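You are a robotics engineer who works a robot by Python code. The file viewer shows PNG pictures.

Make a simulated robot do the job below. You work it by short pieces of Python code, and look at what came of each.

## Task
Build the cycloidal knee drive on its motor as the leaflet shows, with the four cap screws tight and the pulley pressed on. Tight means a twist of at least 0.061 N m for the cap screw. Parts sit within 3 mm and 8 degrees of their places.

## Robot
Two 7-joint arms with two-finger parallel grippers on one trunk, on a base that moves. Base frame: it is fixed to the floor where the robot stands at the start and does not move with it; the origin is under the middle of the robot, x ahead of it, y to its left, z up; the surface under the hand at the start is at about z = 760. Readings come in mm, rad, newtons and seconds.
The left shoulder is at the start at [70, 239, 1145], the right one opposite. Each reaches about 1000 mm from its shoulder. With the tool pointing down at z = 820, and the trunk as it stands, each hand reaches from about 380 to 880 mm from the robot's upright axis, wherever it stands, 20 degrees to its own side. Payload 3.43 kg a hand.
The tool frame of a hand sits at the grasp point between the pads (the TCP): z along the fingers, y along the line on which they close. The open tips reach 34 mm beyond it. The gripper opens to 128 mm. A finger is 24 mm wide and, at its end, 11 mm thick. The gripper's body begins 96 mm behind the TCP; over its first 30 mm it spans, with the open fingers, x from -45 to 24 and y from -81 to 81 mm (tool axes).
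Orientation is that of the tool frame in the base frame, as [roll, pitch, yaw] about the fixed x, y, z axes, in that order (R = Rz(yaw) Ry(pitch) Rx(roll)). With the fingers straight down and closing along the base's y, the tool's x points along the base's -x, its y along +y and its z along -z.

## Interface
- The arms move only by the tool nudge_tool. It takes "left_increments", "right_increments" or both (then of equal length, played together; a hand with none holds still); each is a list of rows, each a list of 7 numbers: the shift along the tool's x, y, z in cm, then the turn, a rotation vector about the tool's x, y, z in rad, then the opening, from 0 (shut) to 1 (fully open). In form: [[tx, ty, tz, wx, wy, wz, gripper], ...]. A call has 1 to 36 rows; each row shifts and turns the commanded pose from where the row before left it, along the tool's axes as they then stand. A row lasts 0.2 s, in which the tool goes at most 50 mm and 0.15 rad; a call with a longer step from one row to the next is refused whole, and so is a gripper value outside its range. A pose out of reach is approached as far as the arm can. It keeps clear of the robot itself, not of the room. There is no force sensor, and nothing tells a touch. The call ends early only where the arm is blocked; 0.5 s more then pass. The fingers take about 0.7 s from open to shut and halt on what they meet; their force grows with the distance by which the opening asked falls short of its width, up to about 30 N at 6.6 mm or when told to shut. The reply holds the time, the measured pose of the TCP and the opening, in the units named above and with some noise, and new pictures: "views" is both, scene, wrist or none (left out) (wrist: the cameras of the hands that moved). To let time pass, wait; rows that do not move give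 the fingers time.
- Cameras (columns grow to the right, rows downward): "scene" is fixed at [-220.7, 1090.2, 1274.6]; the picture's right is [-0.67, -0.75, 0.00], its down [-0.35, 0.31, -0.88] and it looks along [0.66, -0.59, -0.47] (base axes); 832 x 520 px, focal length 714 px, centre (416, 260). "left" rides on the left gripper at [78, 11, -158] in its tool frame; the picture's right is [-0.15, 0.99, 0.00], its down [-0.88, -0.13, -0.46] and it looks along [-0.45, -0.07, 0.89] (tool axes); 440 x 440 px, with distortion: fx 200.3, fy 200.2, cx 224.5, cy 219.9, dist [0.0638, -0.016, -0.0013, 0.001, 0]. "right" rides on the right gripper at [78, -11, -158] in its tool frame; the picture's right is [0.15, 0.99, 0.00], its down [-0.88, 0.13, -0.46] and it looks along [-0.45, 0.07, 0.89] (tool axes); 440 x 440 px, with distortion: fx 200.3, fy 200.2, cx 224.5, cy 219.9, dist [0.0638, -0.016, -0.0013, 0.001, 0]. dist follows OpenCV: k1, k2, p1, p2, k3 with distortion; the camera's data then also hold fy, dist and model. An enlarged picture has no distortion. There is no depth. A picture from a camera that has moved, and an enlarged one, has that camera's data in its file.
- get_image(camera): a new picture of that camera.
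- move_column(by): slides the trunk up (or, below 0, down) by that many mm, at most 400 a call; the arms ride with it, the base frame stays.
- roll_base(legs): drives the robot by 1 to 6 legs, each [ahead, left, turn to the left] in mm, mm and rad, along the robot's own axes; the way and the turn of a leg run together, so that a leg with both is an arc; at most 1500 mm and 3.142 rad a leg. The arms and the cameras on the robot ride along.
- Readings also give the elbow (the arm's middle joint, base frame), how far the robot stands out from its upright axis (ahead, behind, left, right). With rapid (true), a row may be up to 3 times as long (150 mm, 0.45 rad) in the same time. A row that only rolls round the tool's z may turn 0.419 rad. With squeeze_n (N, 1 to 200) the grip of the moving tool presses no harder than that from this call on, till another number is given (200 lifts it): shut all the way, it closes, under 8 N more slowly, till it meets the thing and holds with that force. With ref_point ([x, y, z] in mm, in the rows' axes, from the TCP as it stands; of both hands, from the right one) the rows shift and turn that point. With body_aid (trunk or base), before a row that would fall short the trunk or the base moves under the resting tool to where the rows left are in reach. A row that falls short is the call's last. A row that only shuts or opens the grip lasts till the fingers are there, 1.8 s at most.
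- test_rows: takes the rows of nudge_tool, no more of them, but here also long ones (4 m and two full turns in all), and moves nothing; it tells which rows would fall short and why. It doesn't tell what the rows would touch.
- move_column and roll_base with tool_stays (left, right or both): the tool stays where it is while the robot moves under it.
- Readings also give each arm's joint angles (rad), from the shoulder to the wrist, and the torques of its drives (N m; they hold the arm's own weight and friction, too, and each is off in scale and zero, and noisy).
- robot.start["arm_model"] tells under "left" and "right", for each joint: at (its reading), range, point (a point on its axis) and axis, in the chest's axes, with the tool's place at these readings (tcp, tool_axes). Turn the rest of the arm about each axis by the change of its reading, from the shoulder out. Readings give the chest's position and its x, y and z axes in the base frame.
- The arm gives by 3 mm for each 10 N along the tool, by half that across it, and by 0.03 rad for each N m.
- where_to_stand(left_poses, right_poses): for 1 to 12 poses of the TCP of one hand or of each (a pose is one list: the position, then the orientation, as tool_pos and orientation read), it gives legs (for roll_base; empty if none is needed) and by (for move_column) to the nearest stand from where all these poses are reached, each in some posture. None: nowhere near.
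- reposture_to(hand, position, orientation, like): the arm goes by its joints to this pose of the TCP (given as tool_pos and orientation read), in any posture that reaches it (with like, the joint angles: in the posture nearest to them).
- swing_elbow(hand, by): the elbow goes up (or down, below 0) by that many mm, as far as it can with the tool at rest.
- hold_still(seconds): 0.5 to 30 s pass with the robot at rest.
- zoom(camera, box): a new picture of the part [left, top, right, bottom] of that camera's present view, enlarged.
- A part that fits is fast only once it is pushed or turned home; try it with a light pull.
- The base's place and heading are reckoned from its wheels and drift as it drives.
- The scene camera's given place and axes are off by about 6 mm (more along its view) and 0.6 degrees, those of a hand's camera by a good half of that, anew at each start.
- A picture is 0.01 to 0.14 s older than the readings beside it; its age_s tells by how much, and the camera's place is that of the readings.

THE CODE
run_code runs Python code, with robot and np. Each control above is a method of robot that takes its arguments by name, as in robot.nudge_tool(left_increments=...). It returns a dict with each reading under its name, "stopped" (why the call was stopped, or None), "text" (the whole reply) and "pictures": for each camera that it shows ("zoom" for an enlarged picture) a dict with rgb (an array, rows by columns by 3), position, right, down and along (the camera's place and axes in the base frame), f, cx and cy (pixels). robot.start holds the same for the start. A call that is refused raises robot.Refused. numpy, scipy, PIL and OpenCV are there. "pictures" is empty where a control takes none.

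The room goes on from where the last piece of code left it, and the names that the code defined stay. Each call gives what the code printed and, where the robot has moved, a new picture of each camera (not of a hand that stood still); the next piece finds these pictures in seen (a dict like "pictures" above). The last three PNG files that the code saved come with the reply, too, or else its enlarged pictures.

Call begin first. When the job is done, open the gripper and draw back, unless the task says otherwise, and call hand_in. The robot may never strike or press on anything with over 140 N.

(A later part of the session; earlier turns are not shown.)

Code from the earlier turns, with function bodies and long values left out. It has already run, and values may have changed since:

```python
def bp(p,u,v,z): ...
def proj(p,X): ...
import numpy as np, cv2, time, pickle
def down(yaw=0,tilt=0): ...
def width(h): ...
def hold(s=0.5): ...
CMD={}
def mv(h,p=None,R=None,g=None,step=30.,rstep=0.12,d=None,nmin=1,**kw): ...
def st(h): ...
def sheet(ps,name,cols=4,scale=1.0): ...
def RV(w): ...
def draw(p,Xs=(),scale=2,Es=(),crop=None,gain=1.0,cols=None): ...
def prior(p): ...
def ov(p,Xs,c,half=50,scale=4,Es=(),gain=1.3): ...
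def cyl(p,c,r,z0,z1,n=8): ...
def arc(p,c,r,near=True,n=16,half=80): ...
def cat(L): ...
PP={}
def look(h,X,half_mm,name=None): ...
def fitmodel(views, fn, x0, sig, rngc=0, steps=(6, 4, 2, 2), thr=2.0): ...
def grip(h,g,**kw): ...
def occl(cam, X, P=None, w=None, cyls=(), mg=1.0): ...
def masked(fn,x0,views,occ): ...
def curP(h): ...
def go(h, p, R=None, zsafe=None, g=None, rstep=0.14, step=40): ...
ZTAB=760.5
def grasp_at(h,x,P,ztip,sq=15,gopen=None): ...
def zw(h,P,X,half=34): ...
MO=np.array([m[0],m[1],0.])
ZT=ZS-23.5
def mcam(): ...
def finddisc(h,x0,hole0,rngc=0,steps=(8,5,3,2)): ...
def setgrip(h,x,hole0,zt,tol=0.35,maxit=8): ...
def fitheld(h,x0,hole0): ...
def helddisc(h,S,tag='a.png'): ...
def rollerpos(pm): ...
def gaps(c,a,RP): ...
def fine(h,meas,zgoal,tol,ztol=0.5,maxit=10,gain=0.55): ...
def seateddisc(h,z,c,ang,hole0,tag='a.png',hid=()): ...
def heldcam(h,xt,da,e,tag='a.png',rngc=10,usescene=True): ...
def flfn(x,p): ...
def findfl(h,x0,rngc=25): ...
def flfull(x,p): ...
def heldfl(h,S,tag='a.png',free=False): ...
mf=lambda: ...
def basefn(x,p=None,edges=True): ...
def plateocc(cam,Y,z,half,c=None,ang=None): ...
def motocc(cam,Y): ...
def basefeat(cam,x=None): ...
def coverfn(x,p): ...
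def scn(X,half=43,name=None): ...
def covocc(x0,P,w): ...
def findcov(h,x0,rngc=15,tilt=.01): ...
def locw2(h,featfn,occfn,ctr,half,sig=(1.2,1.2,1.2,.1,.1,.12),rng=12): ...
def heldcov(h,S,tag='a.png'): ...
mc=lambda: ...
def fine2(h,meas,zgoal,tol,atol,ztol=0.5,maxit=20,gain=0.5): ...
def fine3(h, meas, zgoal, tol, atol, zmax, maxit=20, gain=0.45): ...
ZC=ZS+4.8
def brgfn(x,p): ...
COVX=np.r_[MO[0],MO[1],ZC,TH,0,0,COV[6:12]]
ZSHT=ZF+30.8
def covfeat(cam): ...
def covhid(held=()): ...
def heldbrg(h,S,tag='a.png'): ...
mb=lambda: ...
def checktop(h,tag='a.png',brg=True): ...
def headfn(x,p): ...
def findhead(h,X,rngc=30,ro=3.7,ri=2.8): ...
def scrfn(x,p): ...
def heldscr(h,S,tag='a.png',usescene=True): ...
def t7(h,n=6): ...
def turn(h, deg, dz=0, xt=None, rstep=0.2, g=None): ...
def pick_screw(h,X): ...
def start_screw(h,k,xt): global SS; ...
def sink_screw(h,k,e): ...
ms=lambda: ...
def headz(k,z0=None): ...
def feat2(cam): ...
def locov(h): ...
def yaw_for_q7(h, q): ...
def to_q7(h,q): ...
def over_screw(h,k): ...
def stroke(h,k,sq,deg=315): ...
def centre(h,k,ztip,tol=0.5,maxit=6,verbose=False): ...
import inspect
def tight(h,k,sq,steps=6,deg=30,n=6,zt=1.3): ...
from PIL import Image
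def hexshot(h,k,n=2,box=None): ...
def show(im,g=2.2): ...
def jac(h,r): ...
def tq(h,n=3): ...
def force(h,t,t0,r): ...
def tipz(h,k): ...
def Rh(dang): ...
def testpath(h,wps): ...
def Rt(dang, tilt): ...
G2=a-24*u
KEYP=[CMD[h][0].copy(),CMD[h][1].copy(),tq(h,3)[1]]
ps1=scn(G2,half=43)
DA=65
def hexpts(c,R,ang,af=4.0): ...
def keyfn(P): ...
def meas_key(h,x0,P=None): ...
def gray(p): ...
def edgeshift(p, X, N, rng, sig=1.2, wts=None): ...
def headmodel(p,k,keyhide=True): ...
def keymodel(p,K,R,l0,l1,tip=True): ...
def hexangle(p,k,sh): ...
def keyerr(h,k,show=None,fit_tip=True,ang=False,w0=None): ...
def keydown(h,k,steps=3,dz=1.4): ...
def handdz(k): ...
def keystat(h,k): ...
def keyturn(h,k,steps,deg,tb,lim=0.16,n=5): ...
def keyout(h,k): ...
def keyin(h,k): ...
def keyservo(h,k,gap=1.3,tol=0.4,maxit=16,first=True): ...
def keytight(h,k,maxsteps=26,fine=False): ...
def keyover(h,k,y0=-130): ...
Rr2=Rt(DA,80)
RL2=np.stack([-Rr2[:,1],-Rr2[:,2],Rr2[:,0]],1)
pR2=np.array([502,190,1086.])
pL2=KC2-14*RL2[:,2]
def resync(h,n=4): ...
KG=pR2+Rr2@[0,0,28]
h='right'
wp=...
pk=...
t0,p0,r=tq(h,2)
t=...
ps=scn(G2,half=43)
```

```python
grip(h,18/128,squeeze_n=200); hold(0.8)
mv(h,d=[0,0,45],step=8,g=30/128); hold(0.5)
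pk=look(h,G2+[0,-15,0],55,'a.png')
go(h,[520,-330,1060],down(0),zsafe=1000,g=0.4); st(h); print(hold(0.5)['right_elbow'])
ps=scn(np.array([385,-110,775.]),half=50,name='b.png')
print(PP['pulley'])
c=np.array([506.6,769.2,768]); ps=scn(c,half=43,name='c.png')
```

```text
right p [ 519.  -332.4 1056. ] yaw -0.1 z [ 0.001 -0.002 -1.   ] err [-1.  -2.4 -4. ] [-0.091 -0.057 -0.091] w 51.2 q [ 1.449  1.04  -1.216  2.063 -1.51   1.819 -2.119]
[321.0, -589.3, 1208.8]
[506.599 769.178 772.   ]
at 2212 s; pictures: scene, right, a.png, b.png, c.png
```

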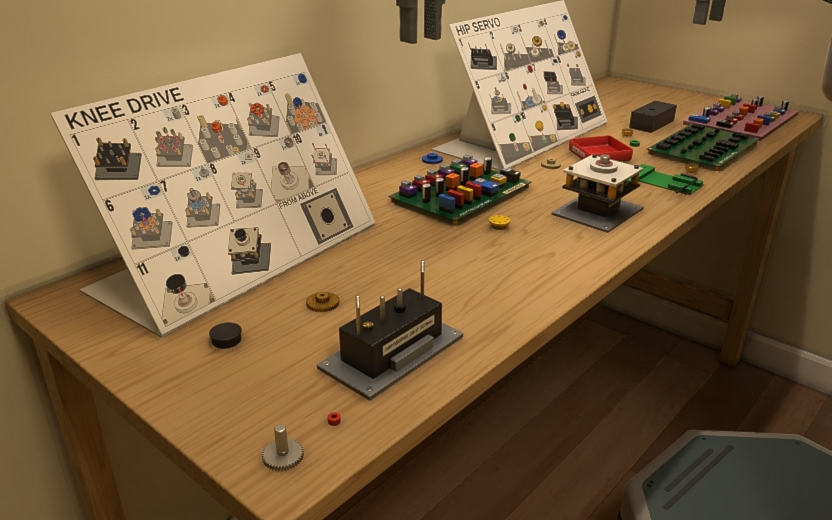

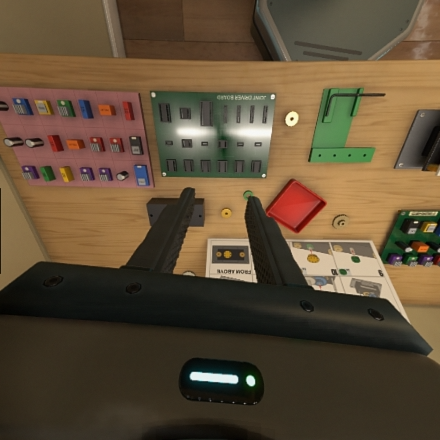

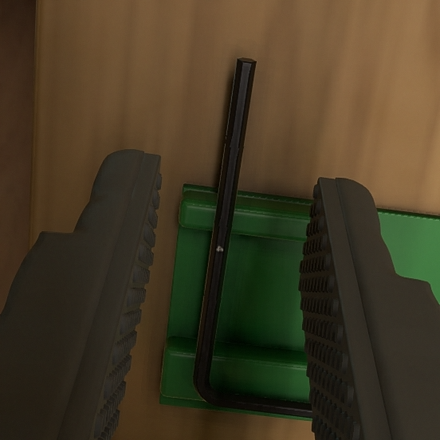

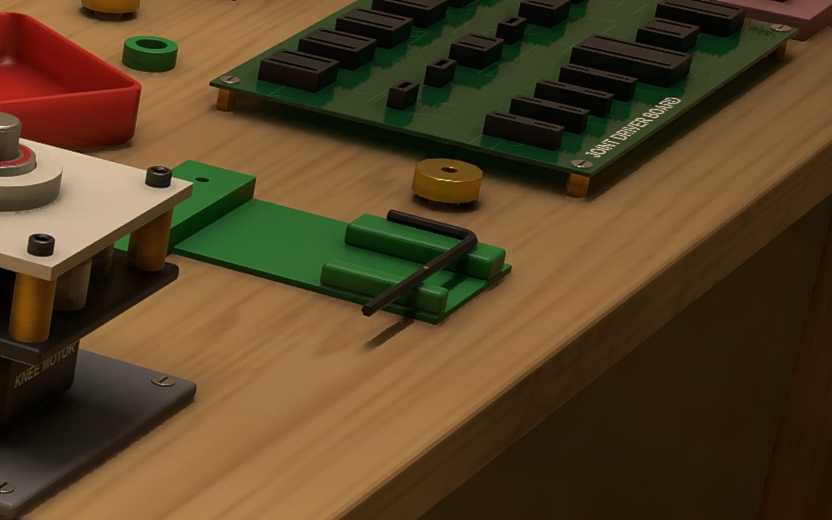

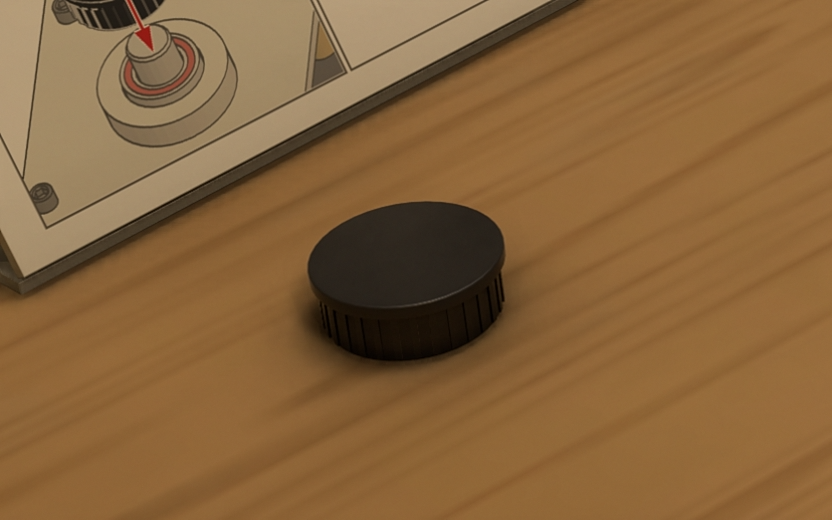

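```python
z=robot.zoom(camera='scene',box=[135,235,235,325]); Image.fromarray(z['pictures']['zoom']['rgb']).point(lambda v:min(255,int(v*1.4))).save('a.png')
z=robot.zoom(camera='scene',box=[205,215,295,285]); Image.fromarray(z['pictures']['zoom']['rgb']).point(lambda v:min(255,int(v*1.4))).save('b.png')
Image.fromarray(cv2.resize(ps['rgb'][170:390,280:540],None,fx=4,fy=4,interpolation=cv2.INTER_CUBIC)).point(lambda v:min(255,int(255*(v/255)**0.55*1.2))).save('c.png')
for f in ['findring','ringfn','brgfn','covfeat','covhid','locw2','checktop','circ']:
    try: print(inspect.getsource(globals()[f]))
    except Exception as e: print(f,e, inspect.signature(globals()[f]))
```

```text
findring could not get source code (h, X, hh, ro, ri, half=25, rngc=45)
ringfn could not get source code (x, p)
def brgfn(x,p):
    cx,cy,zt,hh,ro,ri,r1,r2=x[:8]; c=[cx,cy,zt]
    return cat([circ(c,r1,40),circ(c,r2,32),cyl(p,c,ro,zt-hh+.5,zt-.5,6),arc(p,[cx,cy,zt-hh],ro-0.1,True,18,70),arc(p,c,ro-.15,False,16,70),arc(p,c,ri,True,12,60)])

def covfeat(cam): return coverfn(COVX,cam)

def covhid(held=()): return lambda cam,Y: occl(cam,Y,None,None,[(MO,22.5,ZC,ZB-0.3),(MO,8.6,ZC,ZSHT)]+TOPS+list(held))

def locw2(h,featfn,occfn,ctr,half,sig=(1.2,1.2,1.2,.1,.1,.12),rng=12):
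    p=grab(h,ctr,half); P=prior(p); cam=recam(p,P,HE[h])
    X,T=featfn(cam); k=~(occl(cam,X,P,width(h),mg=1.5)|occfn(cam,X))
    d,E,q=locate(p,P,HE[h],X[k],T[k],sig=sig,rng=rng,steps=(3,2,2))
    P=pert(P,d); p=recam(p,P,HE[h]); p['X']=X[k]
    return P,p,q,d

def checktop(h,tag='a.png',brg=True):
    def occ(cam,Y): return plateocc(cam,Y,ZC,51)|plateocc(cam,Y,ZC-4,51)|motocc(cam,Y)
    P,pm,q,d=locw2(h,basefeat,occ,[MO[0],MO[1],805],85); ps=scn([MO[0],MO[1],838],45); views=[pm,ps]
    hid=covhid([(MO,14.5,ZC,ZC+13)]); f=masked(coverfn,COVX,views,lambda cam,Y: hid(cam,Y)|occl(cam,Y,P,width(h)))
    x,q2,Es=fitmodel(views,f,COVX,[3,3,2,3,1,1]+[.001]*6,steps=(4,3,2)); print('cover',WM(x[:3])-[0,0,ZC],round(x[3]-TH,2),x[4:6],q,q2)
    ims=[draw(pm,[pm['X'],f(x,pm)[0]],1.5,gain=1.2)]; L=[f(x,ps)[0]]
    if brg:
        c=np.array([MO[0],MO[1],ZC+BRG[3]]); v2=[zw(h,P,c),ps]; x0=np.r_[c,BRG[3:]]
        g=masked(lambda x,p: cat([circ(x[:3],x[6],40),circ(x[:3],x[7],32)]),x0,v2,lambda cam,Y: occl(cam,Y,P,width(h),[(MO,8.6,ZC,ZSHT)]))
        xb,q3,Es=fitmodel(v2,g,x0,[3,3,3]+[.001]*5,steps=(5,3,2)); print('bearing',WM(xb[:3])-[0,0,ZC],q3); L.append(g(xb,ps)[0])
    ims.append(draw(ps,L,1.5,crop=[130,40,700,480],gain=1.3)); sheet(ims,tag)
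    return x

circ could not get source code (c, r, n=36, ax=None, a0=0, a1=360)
at 2212 s; pictures: a.png, b.png, c.png
```

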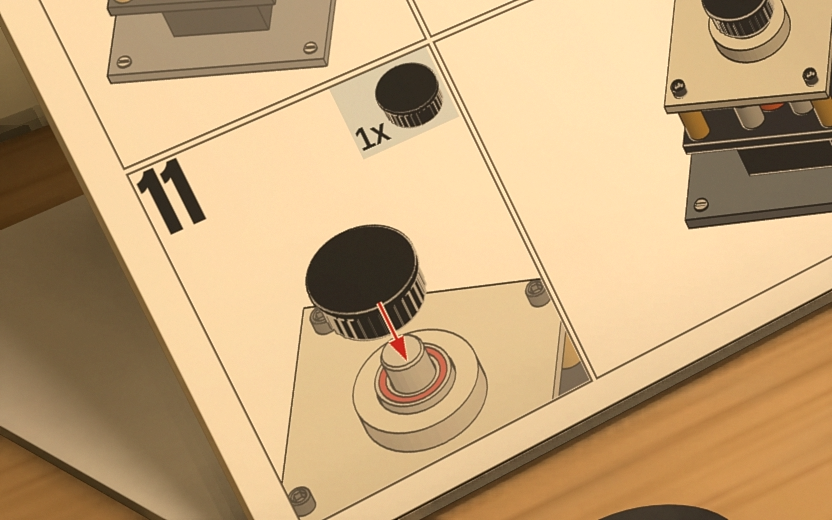

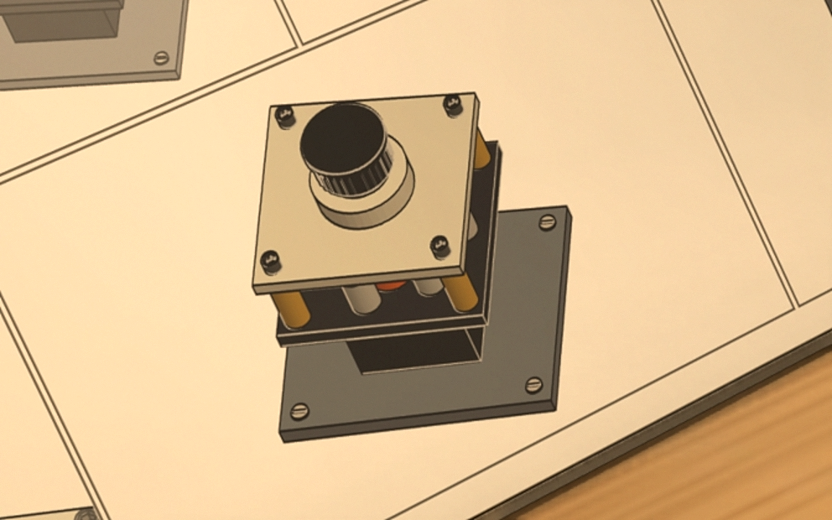

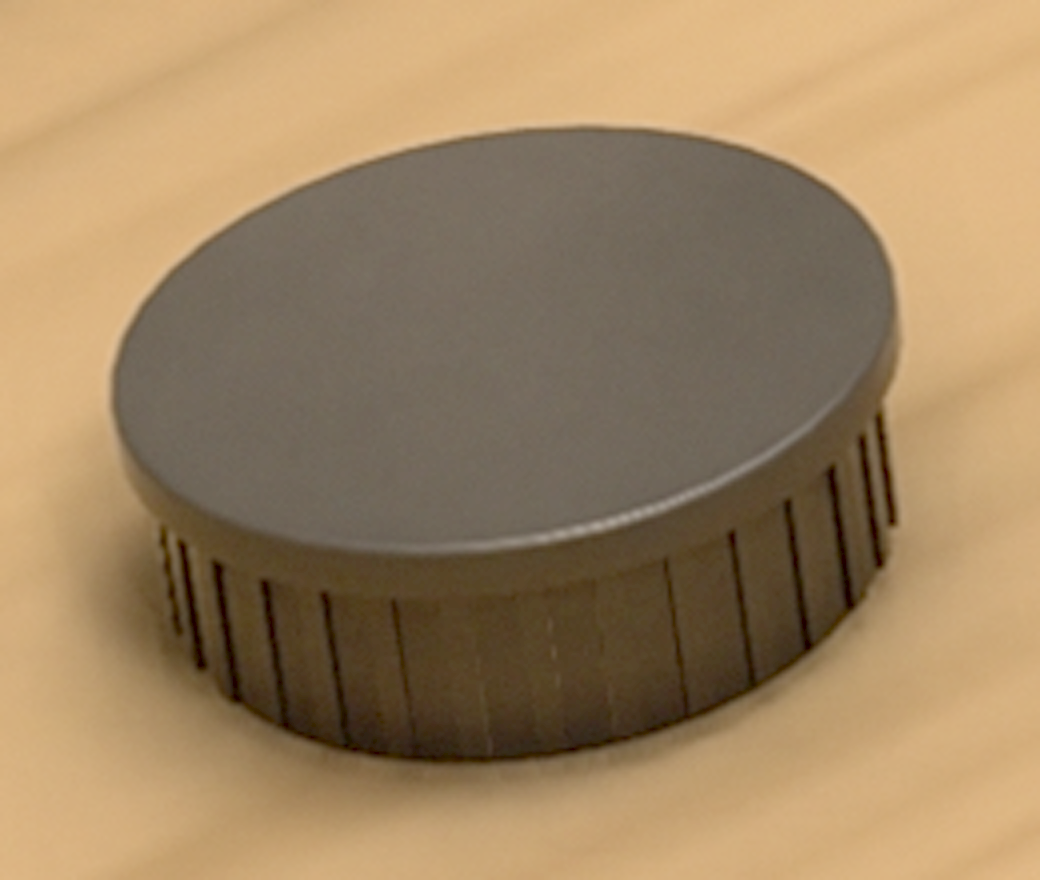

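```python
h='left'; resync(h)
t=testpath(h,[([506,769,1050],down(0)),([506,769,797],down(0))]); print(t)
mv(h,[506,769,1050],down(0),g=0.5,step=30); print(hold(0.5)['left_elbow'])
mv(h,[506,769,850],step=20); r=hold(0.6); print(r['left_elbow']); st(h)
c=np.array([506.6,769.2,772.]); pw=look(h,c,32); ps=scn(c,half=43)
def pulfn(x,p):
    cx,cy,zt,hh,ro,tf,rb=x[:7]; c=[cx,cy,zt]
    return cat([arc(p,[cx,cy,zt-0.15],ro-.1,False,28,82),cyl(p,c,ro,zt-tf+.3,zt-.5,3),arc(p,[cx,cy,zt-hh],rb,True,22,50),arc(p,[cx,cy,zt-0.15],ro-.35,True,16,60)])
for n,uv in {'L':(307.5,267),'R':(505,250),'far':(425,201.5),'near':(390,308),'bot':(400,360)}.items(): print(n,bp(ps,*uv,773.5),bp(ps,*uv,760.5))
Image.fromarray(pw['rgb']).resize((880,880),Image.BICUBIC).point(lambda v:min(255,int(255*(v/255)**0.6*1.2))).save('a.png')
```

```text
([4, 7], 'every row is in reach')
[188.3, 651.0, 1256.3]
[209.1, 645.6, 1206.9]
left p [504.4 766.9 848.6] yaw -0.1 z [-0.005 -0.002 -1.   ] err [-1.6 -2.1 -1.4] [-0.091  0.287 -0.091] w 64.6 q [ 1.449  1.306 -1.874  1.045  1.765 -1.194 -0.295]
L [515.593 788.135 773.5  ] [534.517 780.49  760.5  ]
R [494.426 753.894 773.5  ] [512.804 745.366 760.5  ]
far [522.17  757.623 773.5  ] [541.263 749.191 760.5  ]
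near [490.736 782.296 773.5  ] [509.018 774.5   760.5  ]
bot [472.682 789.544 773.5  ] [490.499 781.936 760.5  ]
at 2220 s; pictures: scene, left, a.png
```

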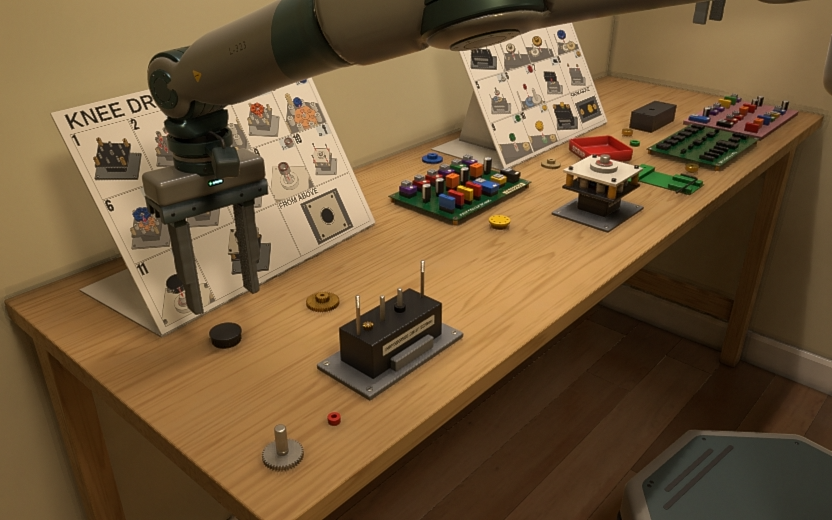

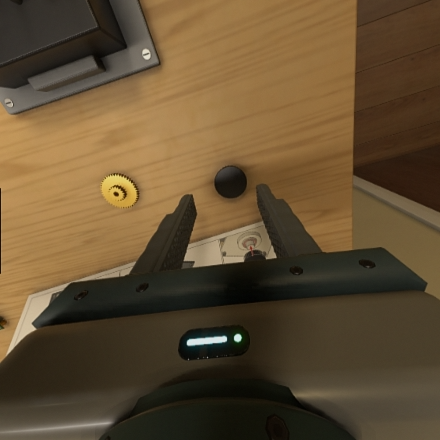

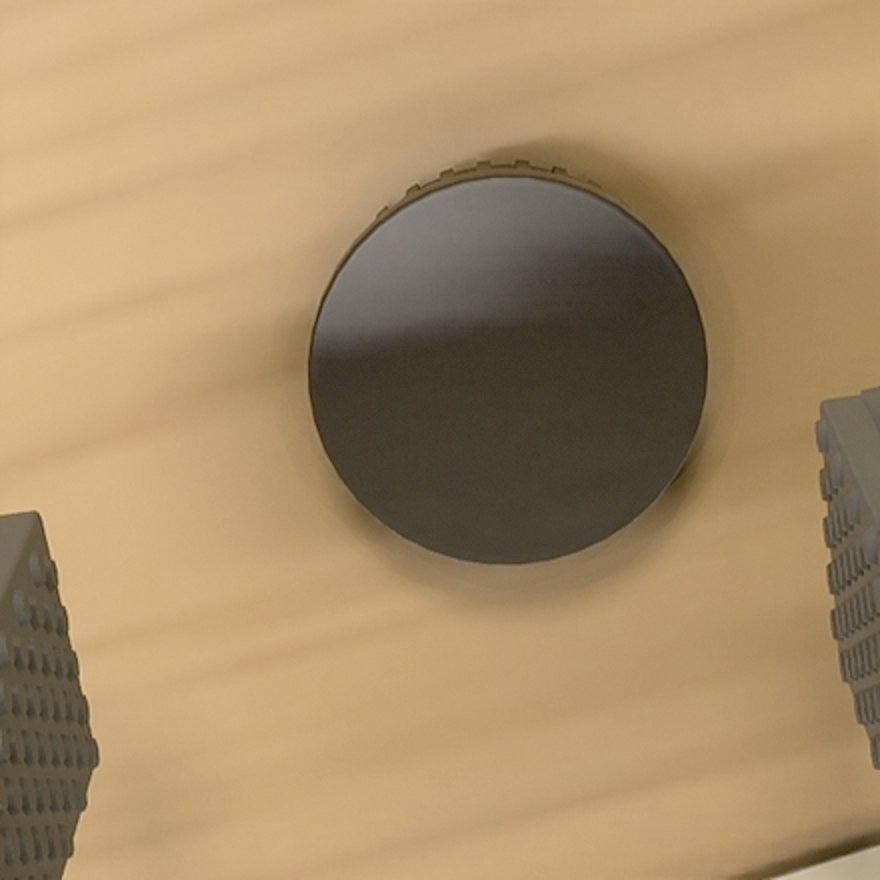

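```python
def pulfn0(x,p): return pulfn([x[0],x[1],ZTAB+x[2],x[2],x[3],2.5,x[4]],p)
x,q,Es=fitmodel([ps],pulfn0,[506,770,13.5,20,18.8],[5,5,3,2,2],steps=(8,5,3,2)); print(x,q); XP=x
def topfn(x,p): return cat([arc(p,[x[0],x[1],x[2]-.3],x[3],False,40,100),arc(p,[x[0],x[1],x[2]-.2],x[3]-.25,True,20,60)])
c0=bp(pw,508/2,370/2,ZTAB+x[2]); print(c0)
xw,q,Es=fitmodel([pw],topfn,[c0[0],c0[1],ZTAB+x[2],x[3]],[3,3,.001,2],steps=(8,5,3,2)); print(xw,q,prior(pw)[0])
sheet([ov(ps,[pulfn0(x,ps)[0]],[x[0],x[1],768],120,3,gain=2),draw(pw,[topfn(xw,pw)[0]],1.6,gain=1.5)],'a.png')
```

```text
[503.589 772.024  12.372  20.036  17.186] (58, 0.29, 0.95)
[499.364 775.293 772.872]
[500.227 775.17  772.872  19.997] (60, 0.18, 0.98) [505.2  767.95 849.3 ]
at 2220 s; pictures: a.png
```

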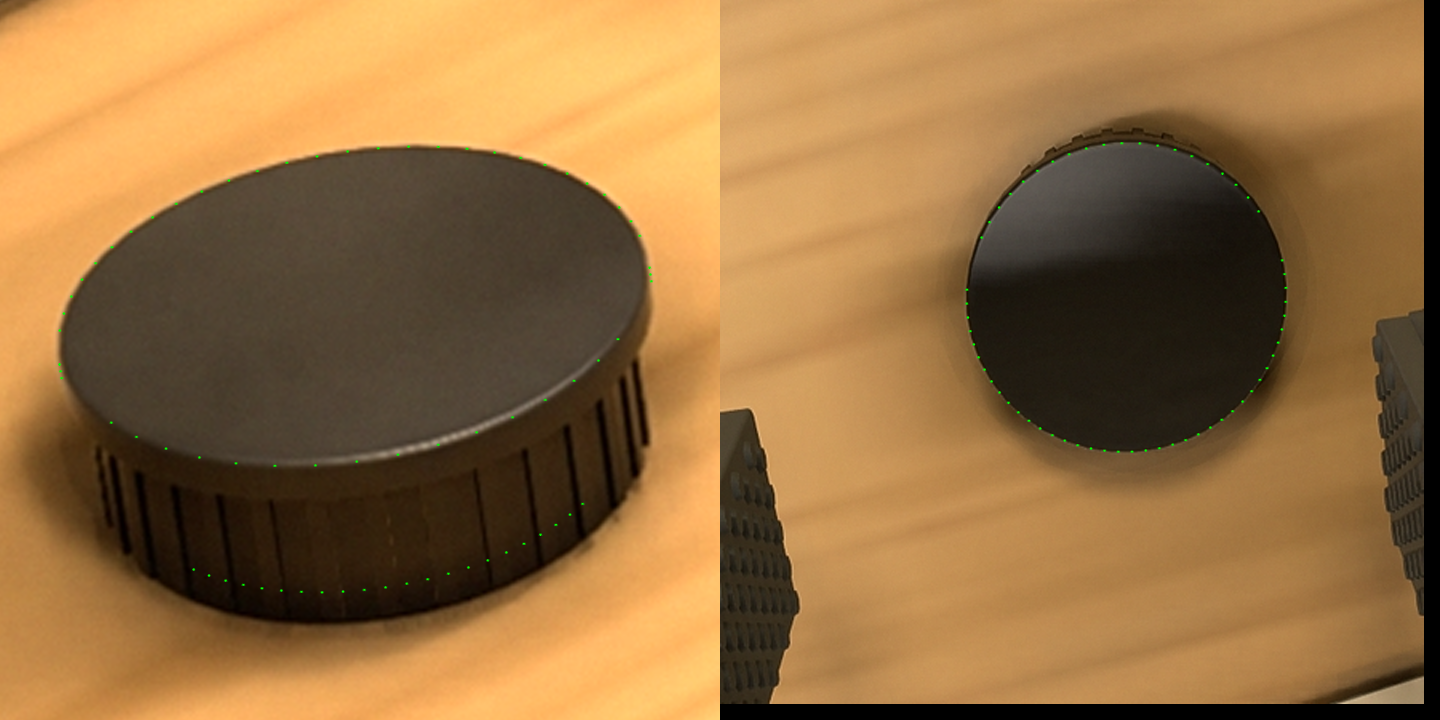

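```python
x,q,Es=fitmodel([ps],pulfn0,[501.2,773,14.3,20,18.8],[5,5,3,2,.3],steps=(6,4,3,2)); print(x,q); XP=x
xw,q,Es=fitmodel([pw],topfn,[500.2,775.2,ZTAB+x[2],20],[3,3,3,.001],steps=(6,4,3,2)); print(xw,q,prior(pw)[0])
sheet([ov(ps,[pulfn0(x,ps)[0]],[x[0],x[1],768],120,3,gain=2)],'a.png')
```

```text
[501.234 773.04   14.018  19.97   18.505] (72, 0.28, 1.0)
[500.234 775.17  772.849  20.   ] (60, 0.19, 0.98) [505.2  767.95 849.3 ]
at 2220 s; pictures: a.png
```

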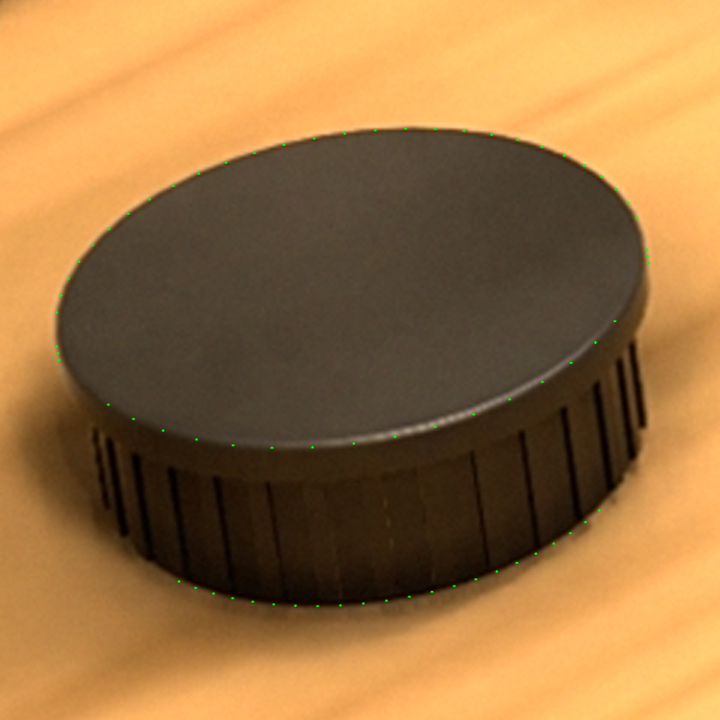

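```python
P=prior(pw); mv(h,d=[xw[0]-P[0][0],xw[1]-P[0][1],-25],g=56/128,step=10); hold(0.6)
pw=look(h,xw[:3],32); xw,q,Es=fitmodel([pw],masked(topfn,xw,[pw],lambda cam,Y: occl(cam,Y,prior(pw),width(h))),list(xw),[3,3,2,.001],steps=(10,6,3,2)); P=prior(pw); print(xw,q,P[0])
P1=grasp_at(h,xw,P,xw[2]-8-0.4,sq=25); print(P1[0],width(h))
ps=scn(np.array([501,773,775.]),half=43,name='a.png')
mv(h,d=[0,0,30],step=6); hold(0.5); print(width(h))
ps=scn(np.array([501,773,795.]),half=43,name='b.png')
```

```text
[500.856 774.973 773.961  20.   ] (59, 0.16, 0.97) [500.267 775.56  824.15 ]
[500.362 774.317 800.355] 38.5
38.5
at 2228 s; pictures: scene, left, a.png, b.png
```

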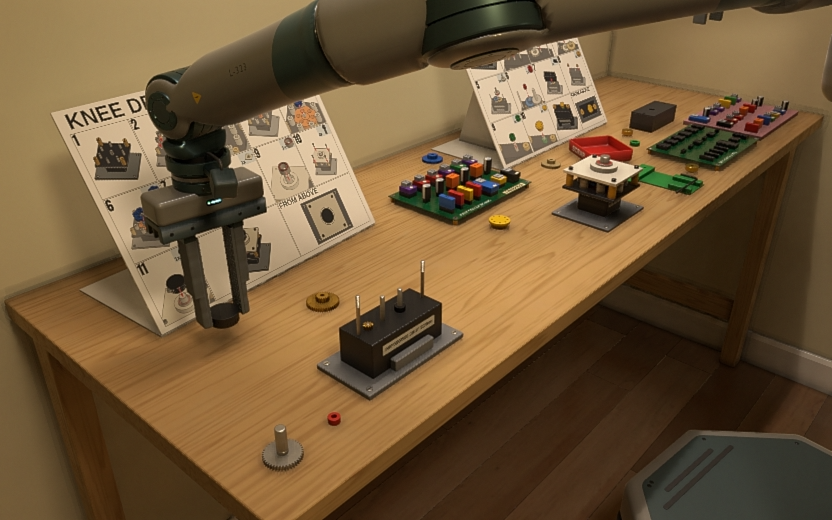

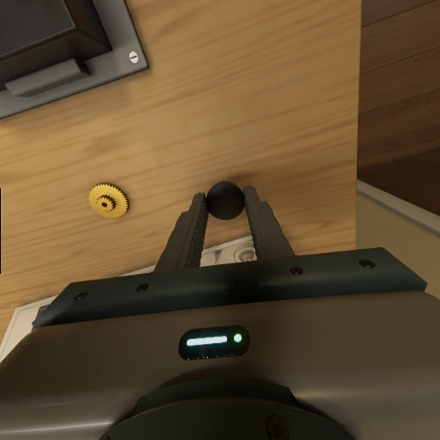

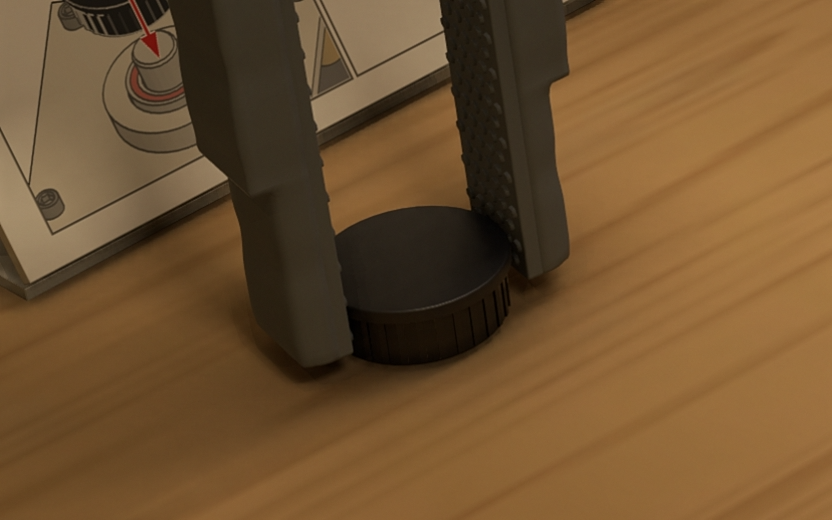

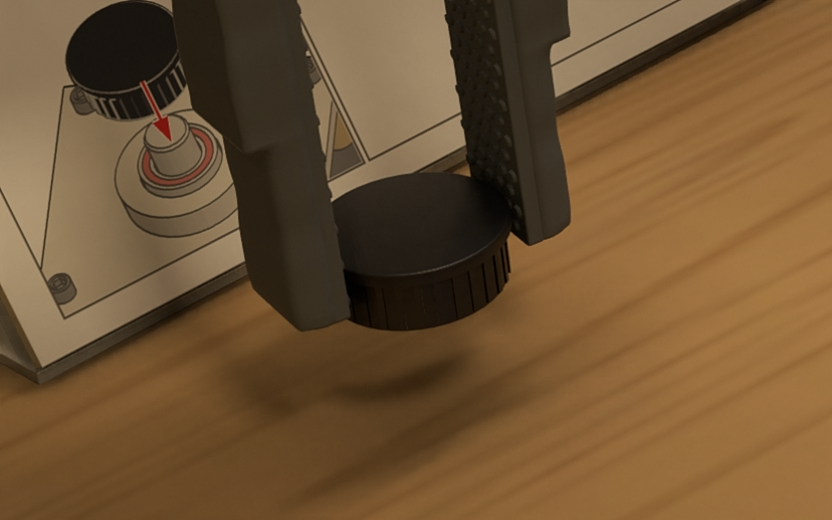

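```python
wp=[([480,750,980],down(0)),([450,500,1000],down(-25)),([MO[0],MO[1],1020],down(-57))]
t=testpath(h,wp+[([MO[0],MO[1],885],down(-57))]); print(t)
for p,R in wp: mv(h,p,R,step=25); print(hold(0.5)['left_elbow'],width(h))
st(h)
P,pm,q,d=locw2(h,covfeat,covhid([(curP(h)[0],21,curP(h)[0][2]-41,curP(h)[0][2]-25)]),[MO[0],MO[1],ZC],70); print(P[0],q,d)
c=np.array([MO[0],MO[1],ZSHT]); pw=zw(h,P,c); ps=scn(c)
def shfn(x,p): return cat([arc(p,[x[0],x[1],x[2]],x[4],False,14,75),cyl(p,x[:3],x[3],x[2]-9,x[2]-1.5,6),arc(p,[x[0],x[1],x[2]],x[4],True,14,75)])
xs,q,Es=fitmodel([pw,ps],shfn,[*c,8,7.1],[2,2,2,.5,.5],steps=(5,3,2)); print(xs,q,xs[:3]-c,COVX[:3])
sheet([ov(pw,[shfn(xs,pw)[0]],c,70,4,gain=1.3),ov(ps,[shfn(xs,ps)[0]],c-[0,0,5],70,4,gain=1.5)],'a.png')
```

```text
([2, 5, 10, 12], 'every row is in reach')
[151.8, 661.3, 1228.6] 38.5
[151.7, 662.3, 1227.0] 38.5
[457.2, 432.8, 1261.0] 38.5
left p [ 433.1   92.4 1021.1] yaw -57.1 z [-0.008 -0.005 -1.   ] err [ 0.107 -0.374  1.1  ] [-0.299  0.461 -0.101] w 38.5 q [ 1.665  0.541 -1.564  2.279  1.67  -1.555  0.74 ]
[ 432.522   92.151 1022.864] (142, 0.31, 0.84) [-0.524 -0.436  2.314  0.008 -0.002 -0.207]
[433.149  92.527 863.73    8.232   7.144] (76, 0.37, 0.8) [ 0.156 -0.247 -0.371] [432.993  92.774 840.2  ]
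at 2241 s; pictures: scene, left, a.png
```

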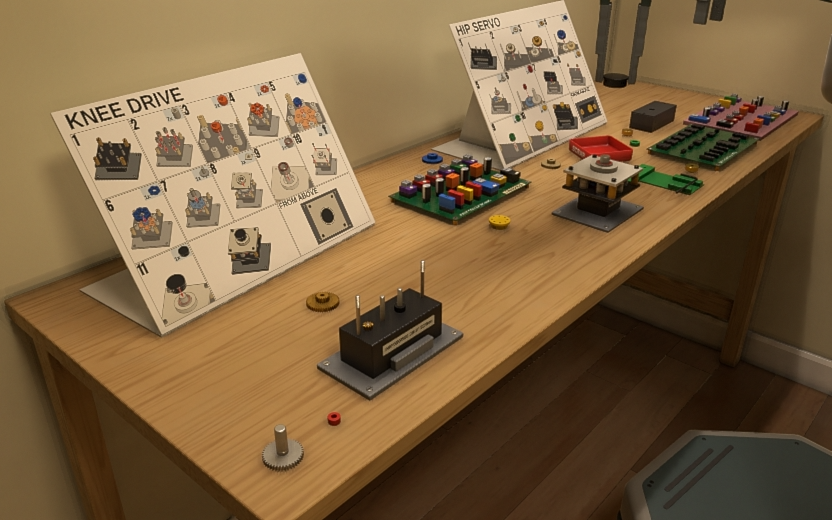

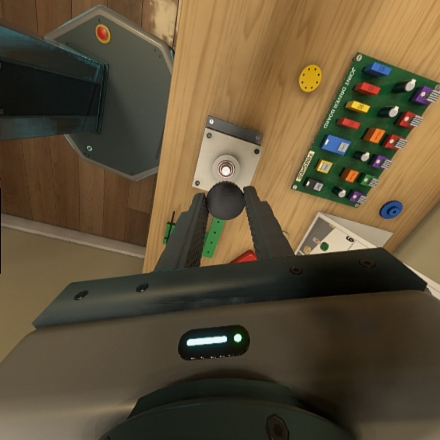

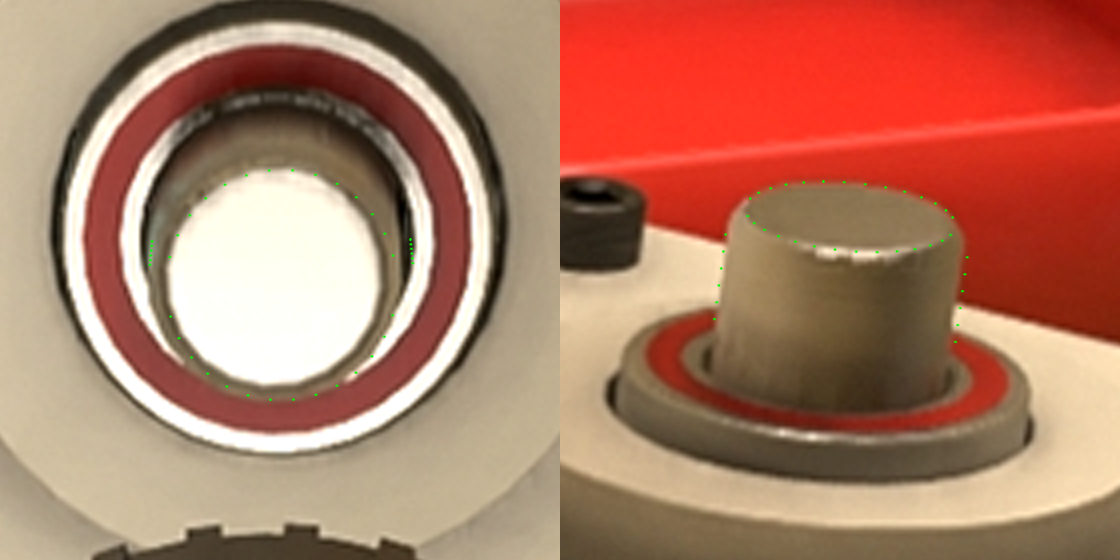

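```python
SH=np.array([MO[0]+0.05,MO[1]-0.1,ZSHT])
def pulfn2(x,p):
    c=np.array(x[:3]); Rk=RV([x[3],x[4],0]); c0=np.zeros(3); q=dict(p); q['position']=Rk.T@(np.array(p['position'])-c)
    if p.get('kind')=='scene': L=[arc(q,[0,0,-.2],19.9,False,28,80),arc(q,[0,0,-.15],19.65,True,18,60),arc(q,[0,0,-14],18.5,True,22,52)]
    else: L=[arc(q,[0,0,-.3],20,False,40,95),arc(q,[0,0,-.2],19.75,True,24,65)]
    X,T=cat(L); return X@Rk.T+c,T@Rk.T
PS=dict(xt=np.array([0,0,26.]),tilt=np.zeros(2),steps=(10,6,3,2))
def heldpul(tag='a.png',free=False):
    hold(0.5); P0=curP(h); c=P0[0]+P0[1]@PS['xt']
    hid=covhid([(c,20.5,c[2]-14.5,c[2]+0.5)])
    def occ(cam,Y): return hid(cam,Y)|((Y[:,2]<ZT)&(plateocc(cam,Y,ZC,51)|plateocc(cam,Y,ZC-4,51)|motocc(cam,Y)))
    P,pm,q,d=locw2(h,feat2,occ,[MO[0],MO[1],ZC-10],80)
    c=P[0]+P[1]@PS['xt']; w=width(h); views=[zw(h,P,c),scn(c-[0,0,14])]
    x0=np.r_[c,PS['tilt']]
    f=masked(pulfn2,x0,views,lambda cam,Y: occl(cam,Y,P,w+1.0,[],mg=0.5))
    x,q2,Es=fitmodel(views,f,x0,[3,3,3,.05,.05],steps=PS.pop('steps',(5,3,2)))
    sheet([draw(pm,[pm['X']],1,gain=1.2),draw(views[0],[f(x,views[0])[0]],1,gain=1.5),ov(views[1],[f(x,views[1])[0]],x[:3]-[0,0,14],110,2,gain=1.7)],tag)
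    PS.update(xt=(x[:3]-P[0])@P[1],tilt=x[3:5],x=x,q=(q,q2),P=P,d=d)
    return x[:3]+RV([x[3],x[4],0])@[0,0,-14]-SH,0.0
mv(h,[MO[0],MO[1],914],step=15)
for i in range(2):
    e,_=heldpul(); print(e,PS['xt'],np.degrees(PS['tilt']),PS['q'])
```

```text
[-1.409 -0.501 16.967] [ 1.636  0.116 24.586] [-0.533 -1.132] ((145, 0.37, 0.9), (113, 0.25, 0.81))
[-1.401 -0.447 17.116] [ 1.69   0.135 24.467] [-0.42 -1.02] ((142, 0.39, 0.89), (111, 0.28, 0.84))
at 2244 s; pictures: scene, left, a.png
```

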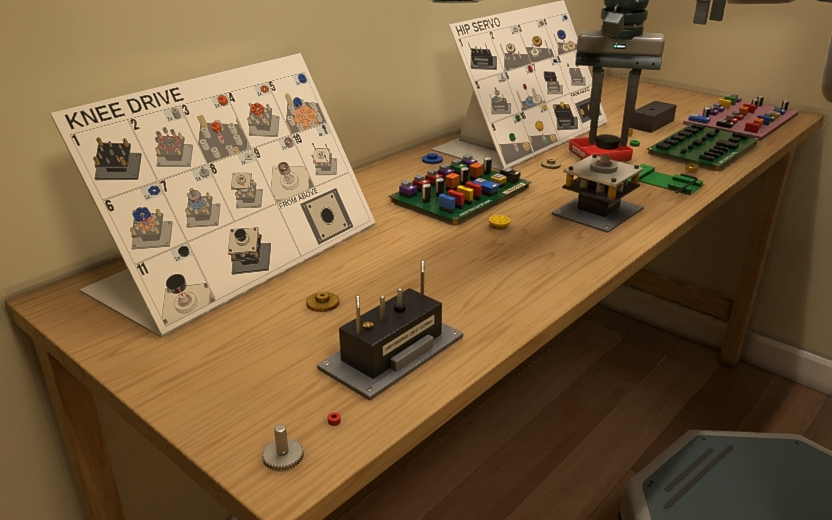

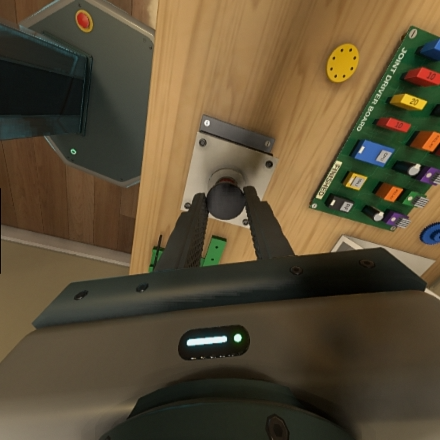

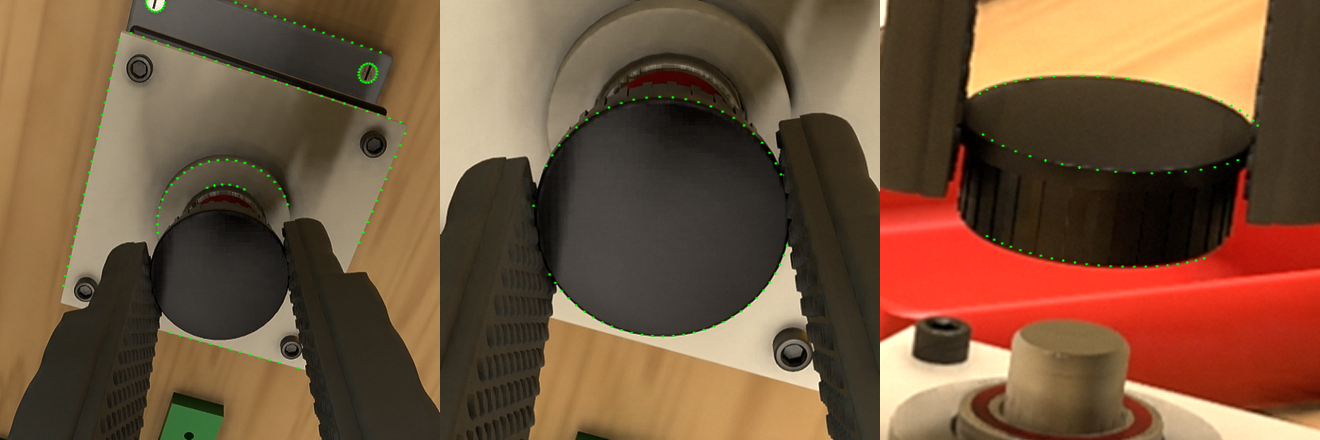

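```python
st(h); print(PS['P'][0])
Rc=RV([-PS['tilt'][0]*0.7,-PS['tilt'][1]*0.7,0]); v=CMD[h][1]@[0,0,38.5]
mv(h,d=-(Rc@v-v)+[-e[0],-e[1],7-e[2]],R=Rc@CMD[h][1],step=5); PS['tilt']*=0.3
e,_=heldpul(); print(e,PS['xt'],np.degrees(PS['tilt']),PS['q'])
mv(h,d=[-e[0],-e[1],2.5-e[2]],step=3)
e,ea=fine3(h,heldpul,1.5,0.3,1,2.5,maxit=14,gain=0.4); print(PS['xt'],np.degrees(PS['tilt']),PS['q'])
```

```text
left p [433.1  91.9 919. ] yaw -57.1 z [-0.008 -0.005 -1.   ] err [ 0.107 -0.874  5.   ] [-0.299  0.461 -0.101] w 38.5 q [ 1.496  0.531 -1.702  2.265  1.415 -1.477  0.745]
[432.245  90.857 919.681]
[-1.37  -0.031  6.009] [ 1.594  0.133 24.734] [-0.415 -0.421] ((132, 0.41, 0.84), (115, 0.24, 0.86))
e [ 0.489 -0.066  3.208] 0.0
e [ 0.697 -0.16   2.396] 0.0
e [ 0.265 -1.081  1.599] 0.0
e [-0.218 -0.448  1.83 ] 0.0
e [-0.206 -0.518  1.851] 0.0
e [-0.698  0.05   1.049] 0.0
e [-0.023  0.961  0.643] 0.0
e [0.013 1.069 0.728] 0.0
e [ 0.599 -0.202  1.234] 0.0
e [-0.271 -0.474  1.579] 0.0
e [0.707 0.27  1.95 ] 0.0
e [ 0.168 -0.553  1.159] 0.0
e [ 0.34  -0.603  1.125] 0.0
e [-0.839 -0.845  1.383] 0.0
e [ 0.181 -0.143  1.587] 0.0
[ 1.595  0.134 24.727] [-0.396 -0.48 ] ((129, 0.42, 0.86), (115, 0.21, 0.84))
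at 2259 s; pictures: scene, left, a.png
```

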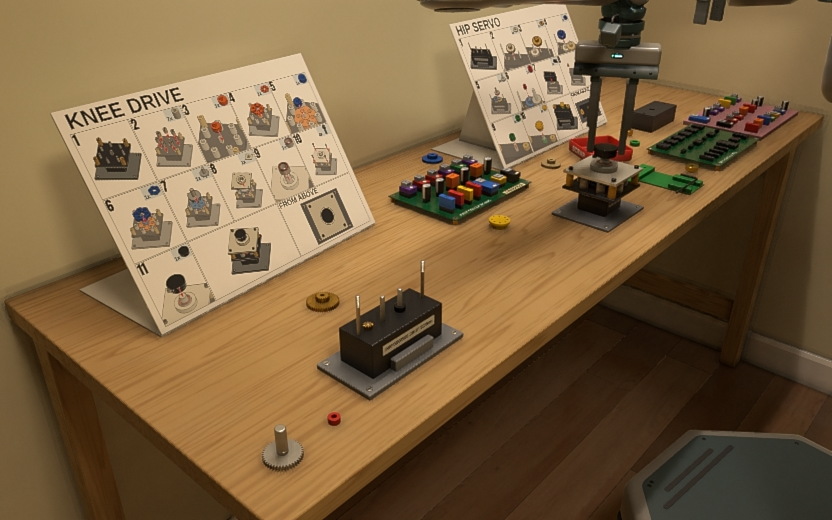

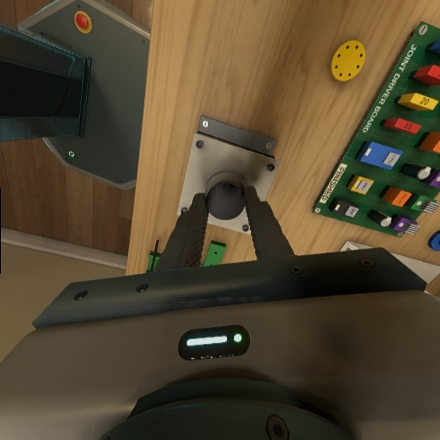

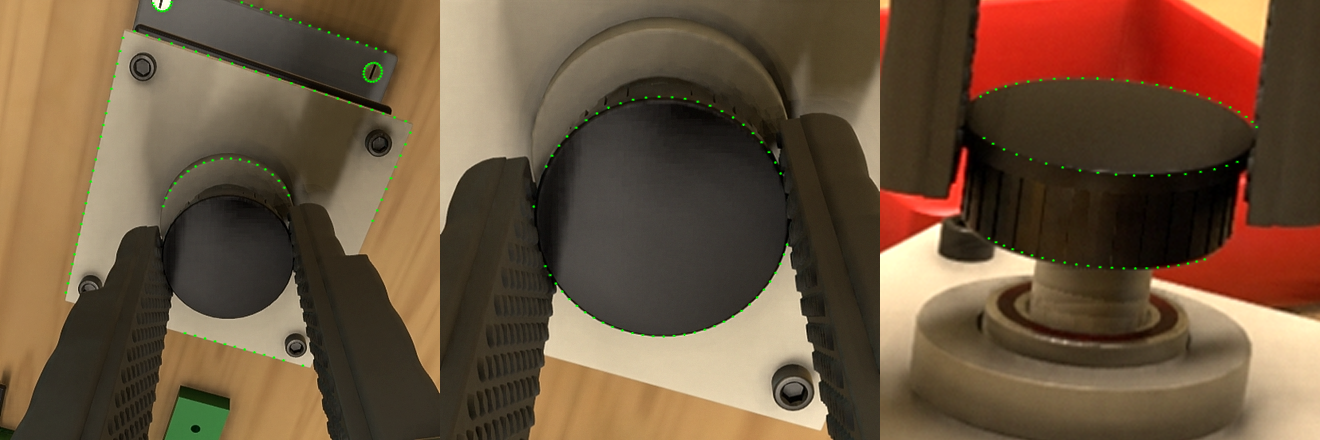

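```python
t0,p0,r=tq(h,3); PS['t0']=t0
def pulstep(dz):
    mv(h,d=[0,0,-dz],step=1.0); t,p,r=tq(h,2); F=force(h,t,PS['t0'],r); e,_=heldpul()
    print('e',e,'F',F.round(1),'xt',PS['xt'],'tilt',np.degrees(PS['tilt']).round(1),'w',width(h)); return e,F
for i in range(10):
    e,F=pulstep(1.6)
    if F[2]<-8: break
```

```text
e [-0.319  0.263 -0.819] F [-0.  -0.1  0.4] xt [ 1.715  0.17  24.411] tilt [-0.3 -0.3] w 38.5
e [ 0.007  0.048 -2.586] F [-0.2  0.3  0.3] xt [ 1.613  0.131 24.707] tilt [-0.4 -0.4] w 38.5
e [ 0.67   1.127 -3.779] F [ 1.3  2.6 -0.8] xt [ 1.652  0.14  24.548] tilt [-0.3 -0.4] w 38.5
e [ 0.059  1.173 -4.451] F [ 0.2  1.3 -1.1] xt [ 1.595  0.115 24.749] tilt [-0.4 -0.6] w 38.5
e [ 0.225  0.904 -6.388] F [ 0.4  0.7 -0. ] xt [ 1.47   0.132 25.01 ] tilt [-0.6 -0.3] w 38.5
e [ 0.541  0.718 -8.346] F [-0.   0.7  0.3] xt [ 1.441  0.086 25.128] tilt [-0.4 -0.9] w 38.5
e [  0.669   0.473 -10.163] F [-0.1  0.7  0.5] xt [ 1.462  0.11  25.081] tilt [-0.5 -0.8] w 38.5
e [ 0.358  0.613 -9.979] F [ 0.   1.8 -4.1] xt [ 1.583  0.13  24.753] tilt [-0.2 -0.7] w 38.5
e [  0.456   0.526 -10.009] F [ 1.1 -0.1 -5.9] xt [ 1.522  0.126 24.915] tilt [-0.2 -0.7] w 38.5
e [ 0.499  0.678 -9.932] F [  2.6   1.  -10.5] xt [ 1.62   0.125 24.64 ] tilt [-0.1 -0.6] w 38.5
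at 2283 s; pictures: scene, left, a.png
```

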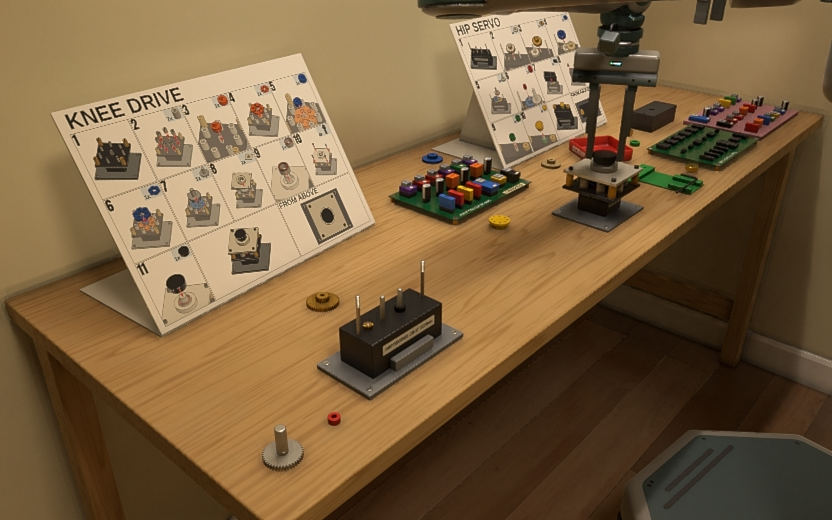

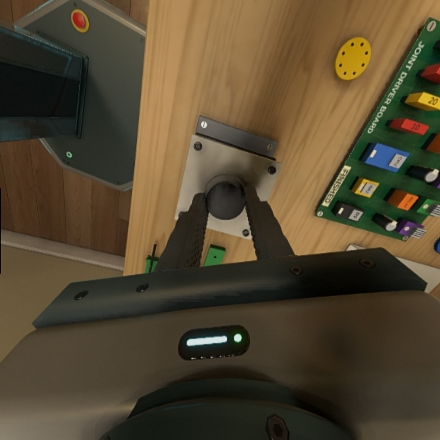

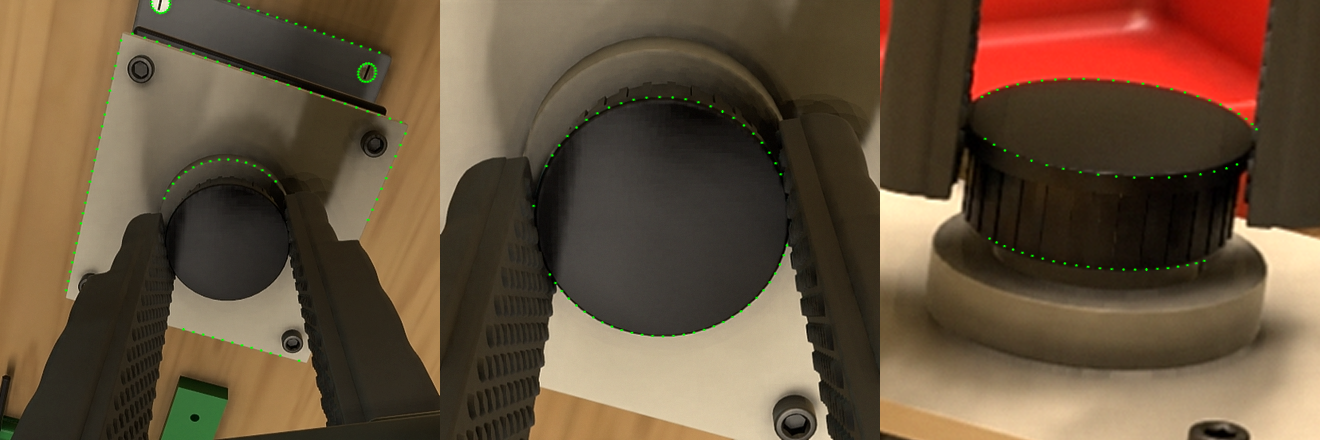

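```python
mv(h,d=[-0.3,-0.4,3.0],step=1.5); grip(h,58/128,squeeze_n=200); hold(0.6)
mv(h,d=[0,0,22],step=8); hold(0.5)
PZ=dict(x=np.array([SH[0],SH[1],ZSHT+4,0,0]))
def pulz(tag='b.png',closed=False):
    c=PZ['x'][:3]; ps=scn(c-[0,0,7]); vd=np.array([0.84,0.545,0])
    def fn(x,p):
        cc=SH*[1,1,0]+vd*x[0]+[0,0,x[1]]
        L=[arc(p,cc-[0,0,.15],19.65,True,18,60),arc(p,cc-[0,0,14],18.5,True,22,52),cyl(p,cc,20,cc[2]-2.2,cc[2]-.5,3),cyl(p,cc,18.75,cc[2]-13,cc[2]-5,6)]
        a=arc(p,cc-[0,0,.2],19.9,False,40,85); k=np.abs((a[0]-cc)@vd)>(13.5 if closed else -1); L.append((a[0][k],a[1][k]))
        return cat(L)
    x,q,Es=fitmodel([ps],fn,[0,c[2]],[1,2],steps=(6,4,2)); PZ['x'][2]=x[1]
    sheet([ov(ps,[fn(x,ps)[0]],c-[0,0,10],120,3,gain=1.9)],tag); return round(x[1]-ZSHT,2),round(x[0],2),q
print('free',pulz('a.png'))
grip(h,0.0); hold(0.6)
P,pm,q,d=locov(h); tip=P[0]+P[1]@[0,0,34.4]; print(tip,q,width(h))
mv(h,d=[SH[0]-tip[0],SH[1]-tip[1],PZ['x'][2]+3-tip[2]],R=down(-57),step=4); hold(0.5)
P,pm,q,d=locov(h); tip=P[0]+P[1]@[0,0,34.4]; print(tip-[SH[0],SH[1],PZ['x'][2]],q); print(pulz('b.png',True))
```

```text
free (np.float64(3.9), np.float64(1.25), (98, 0.45, 0.76))
[433.269  91.859 879.569] (154, 0.31, 0.85) 0.0
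[0.644 0.49  1.641] (151, 0.26, 0.89)
(np.float64(3.79), np.float64(1.29), (75, 0.64, 0.73))
at 2290 s; pictures: scene, left, a.png, b.png
```

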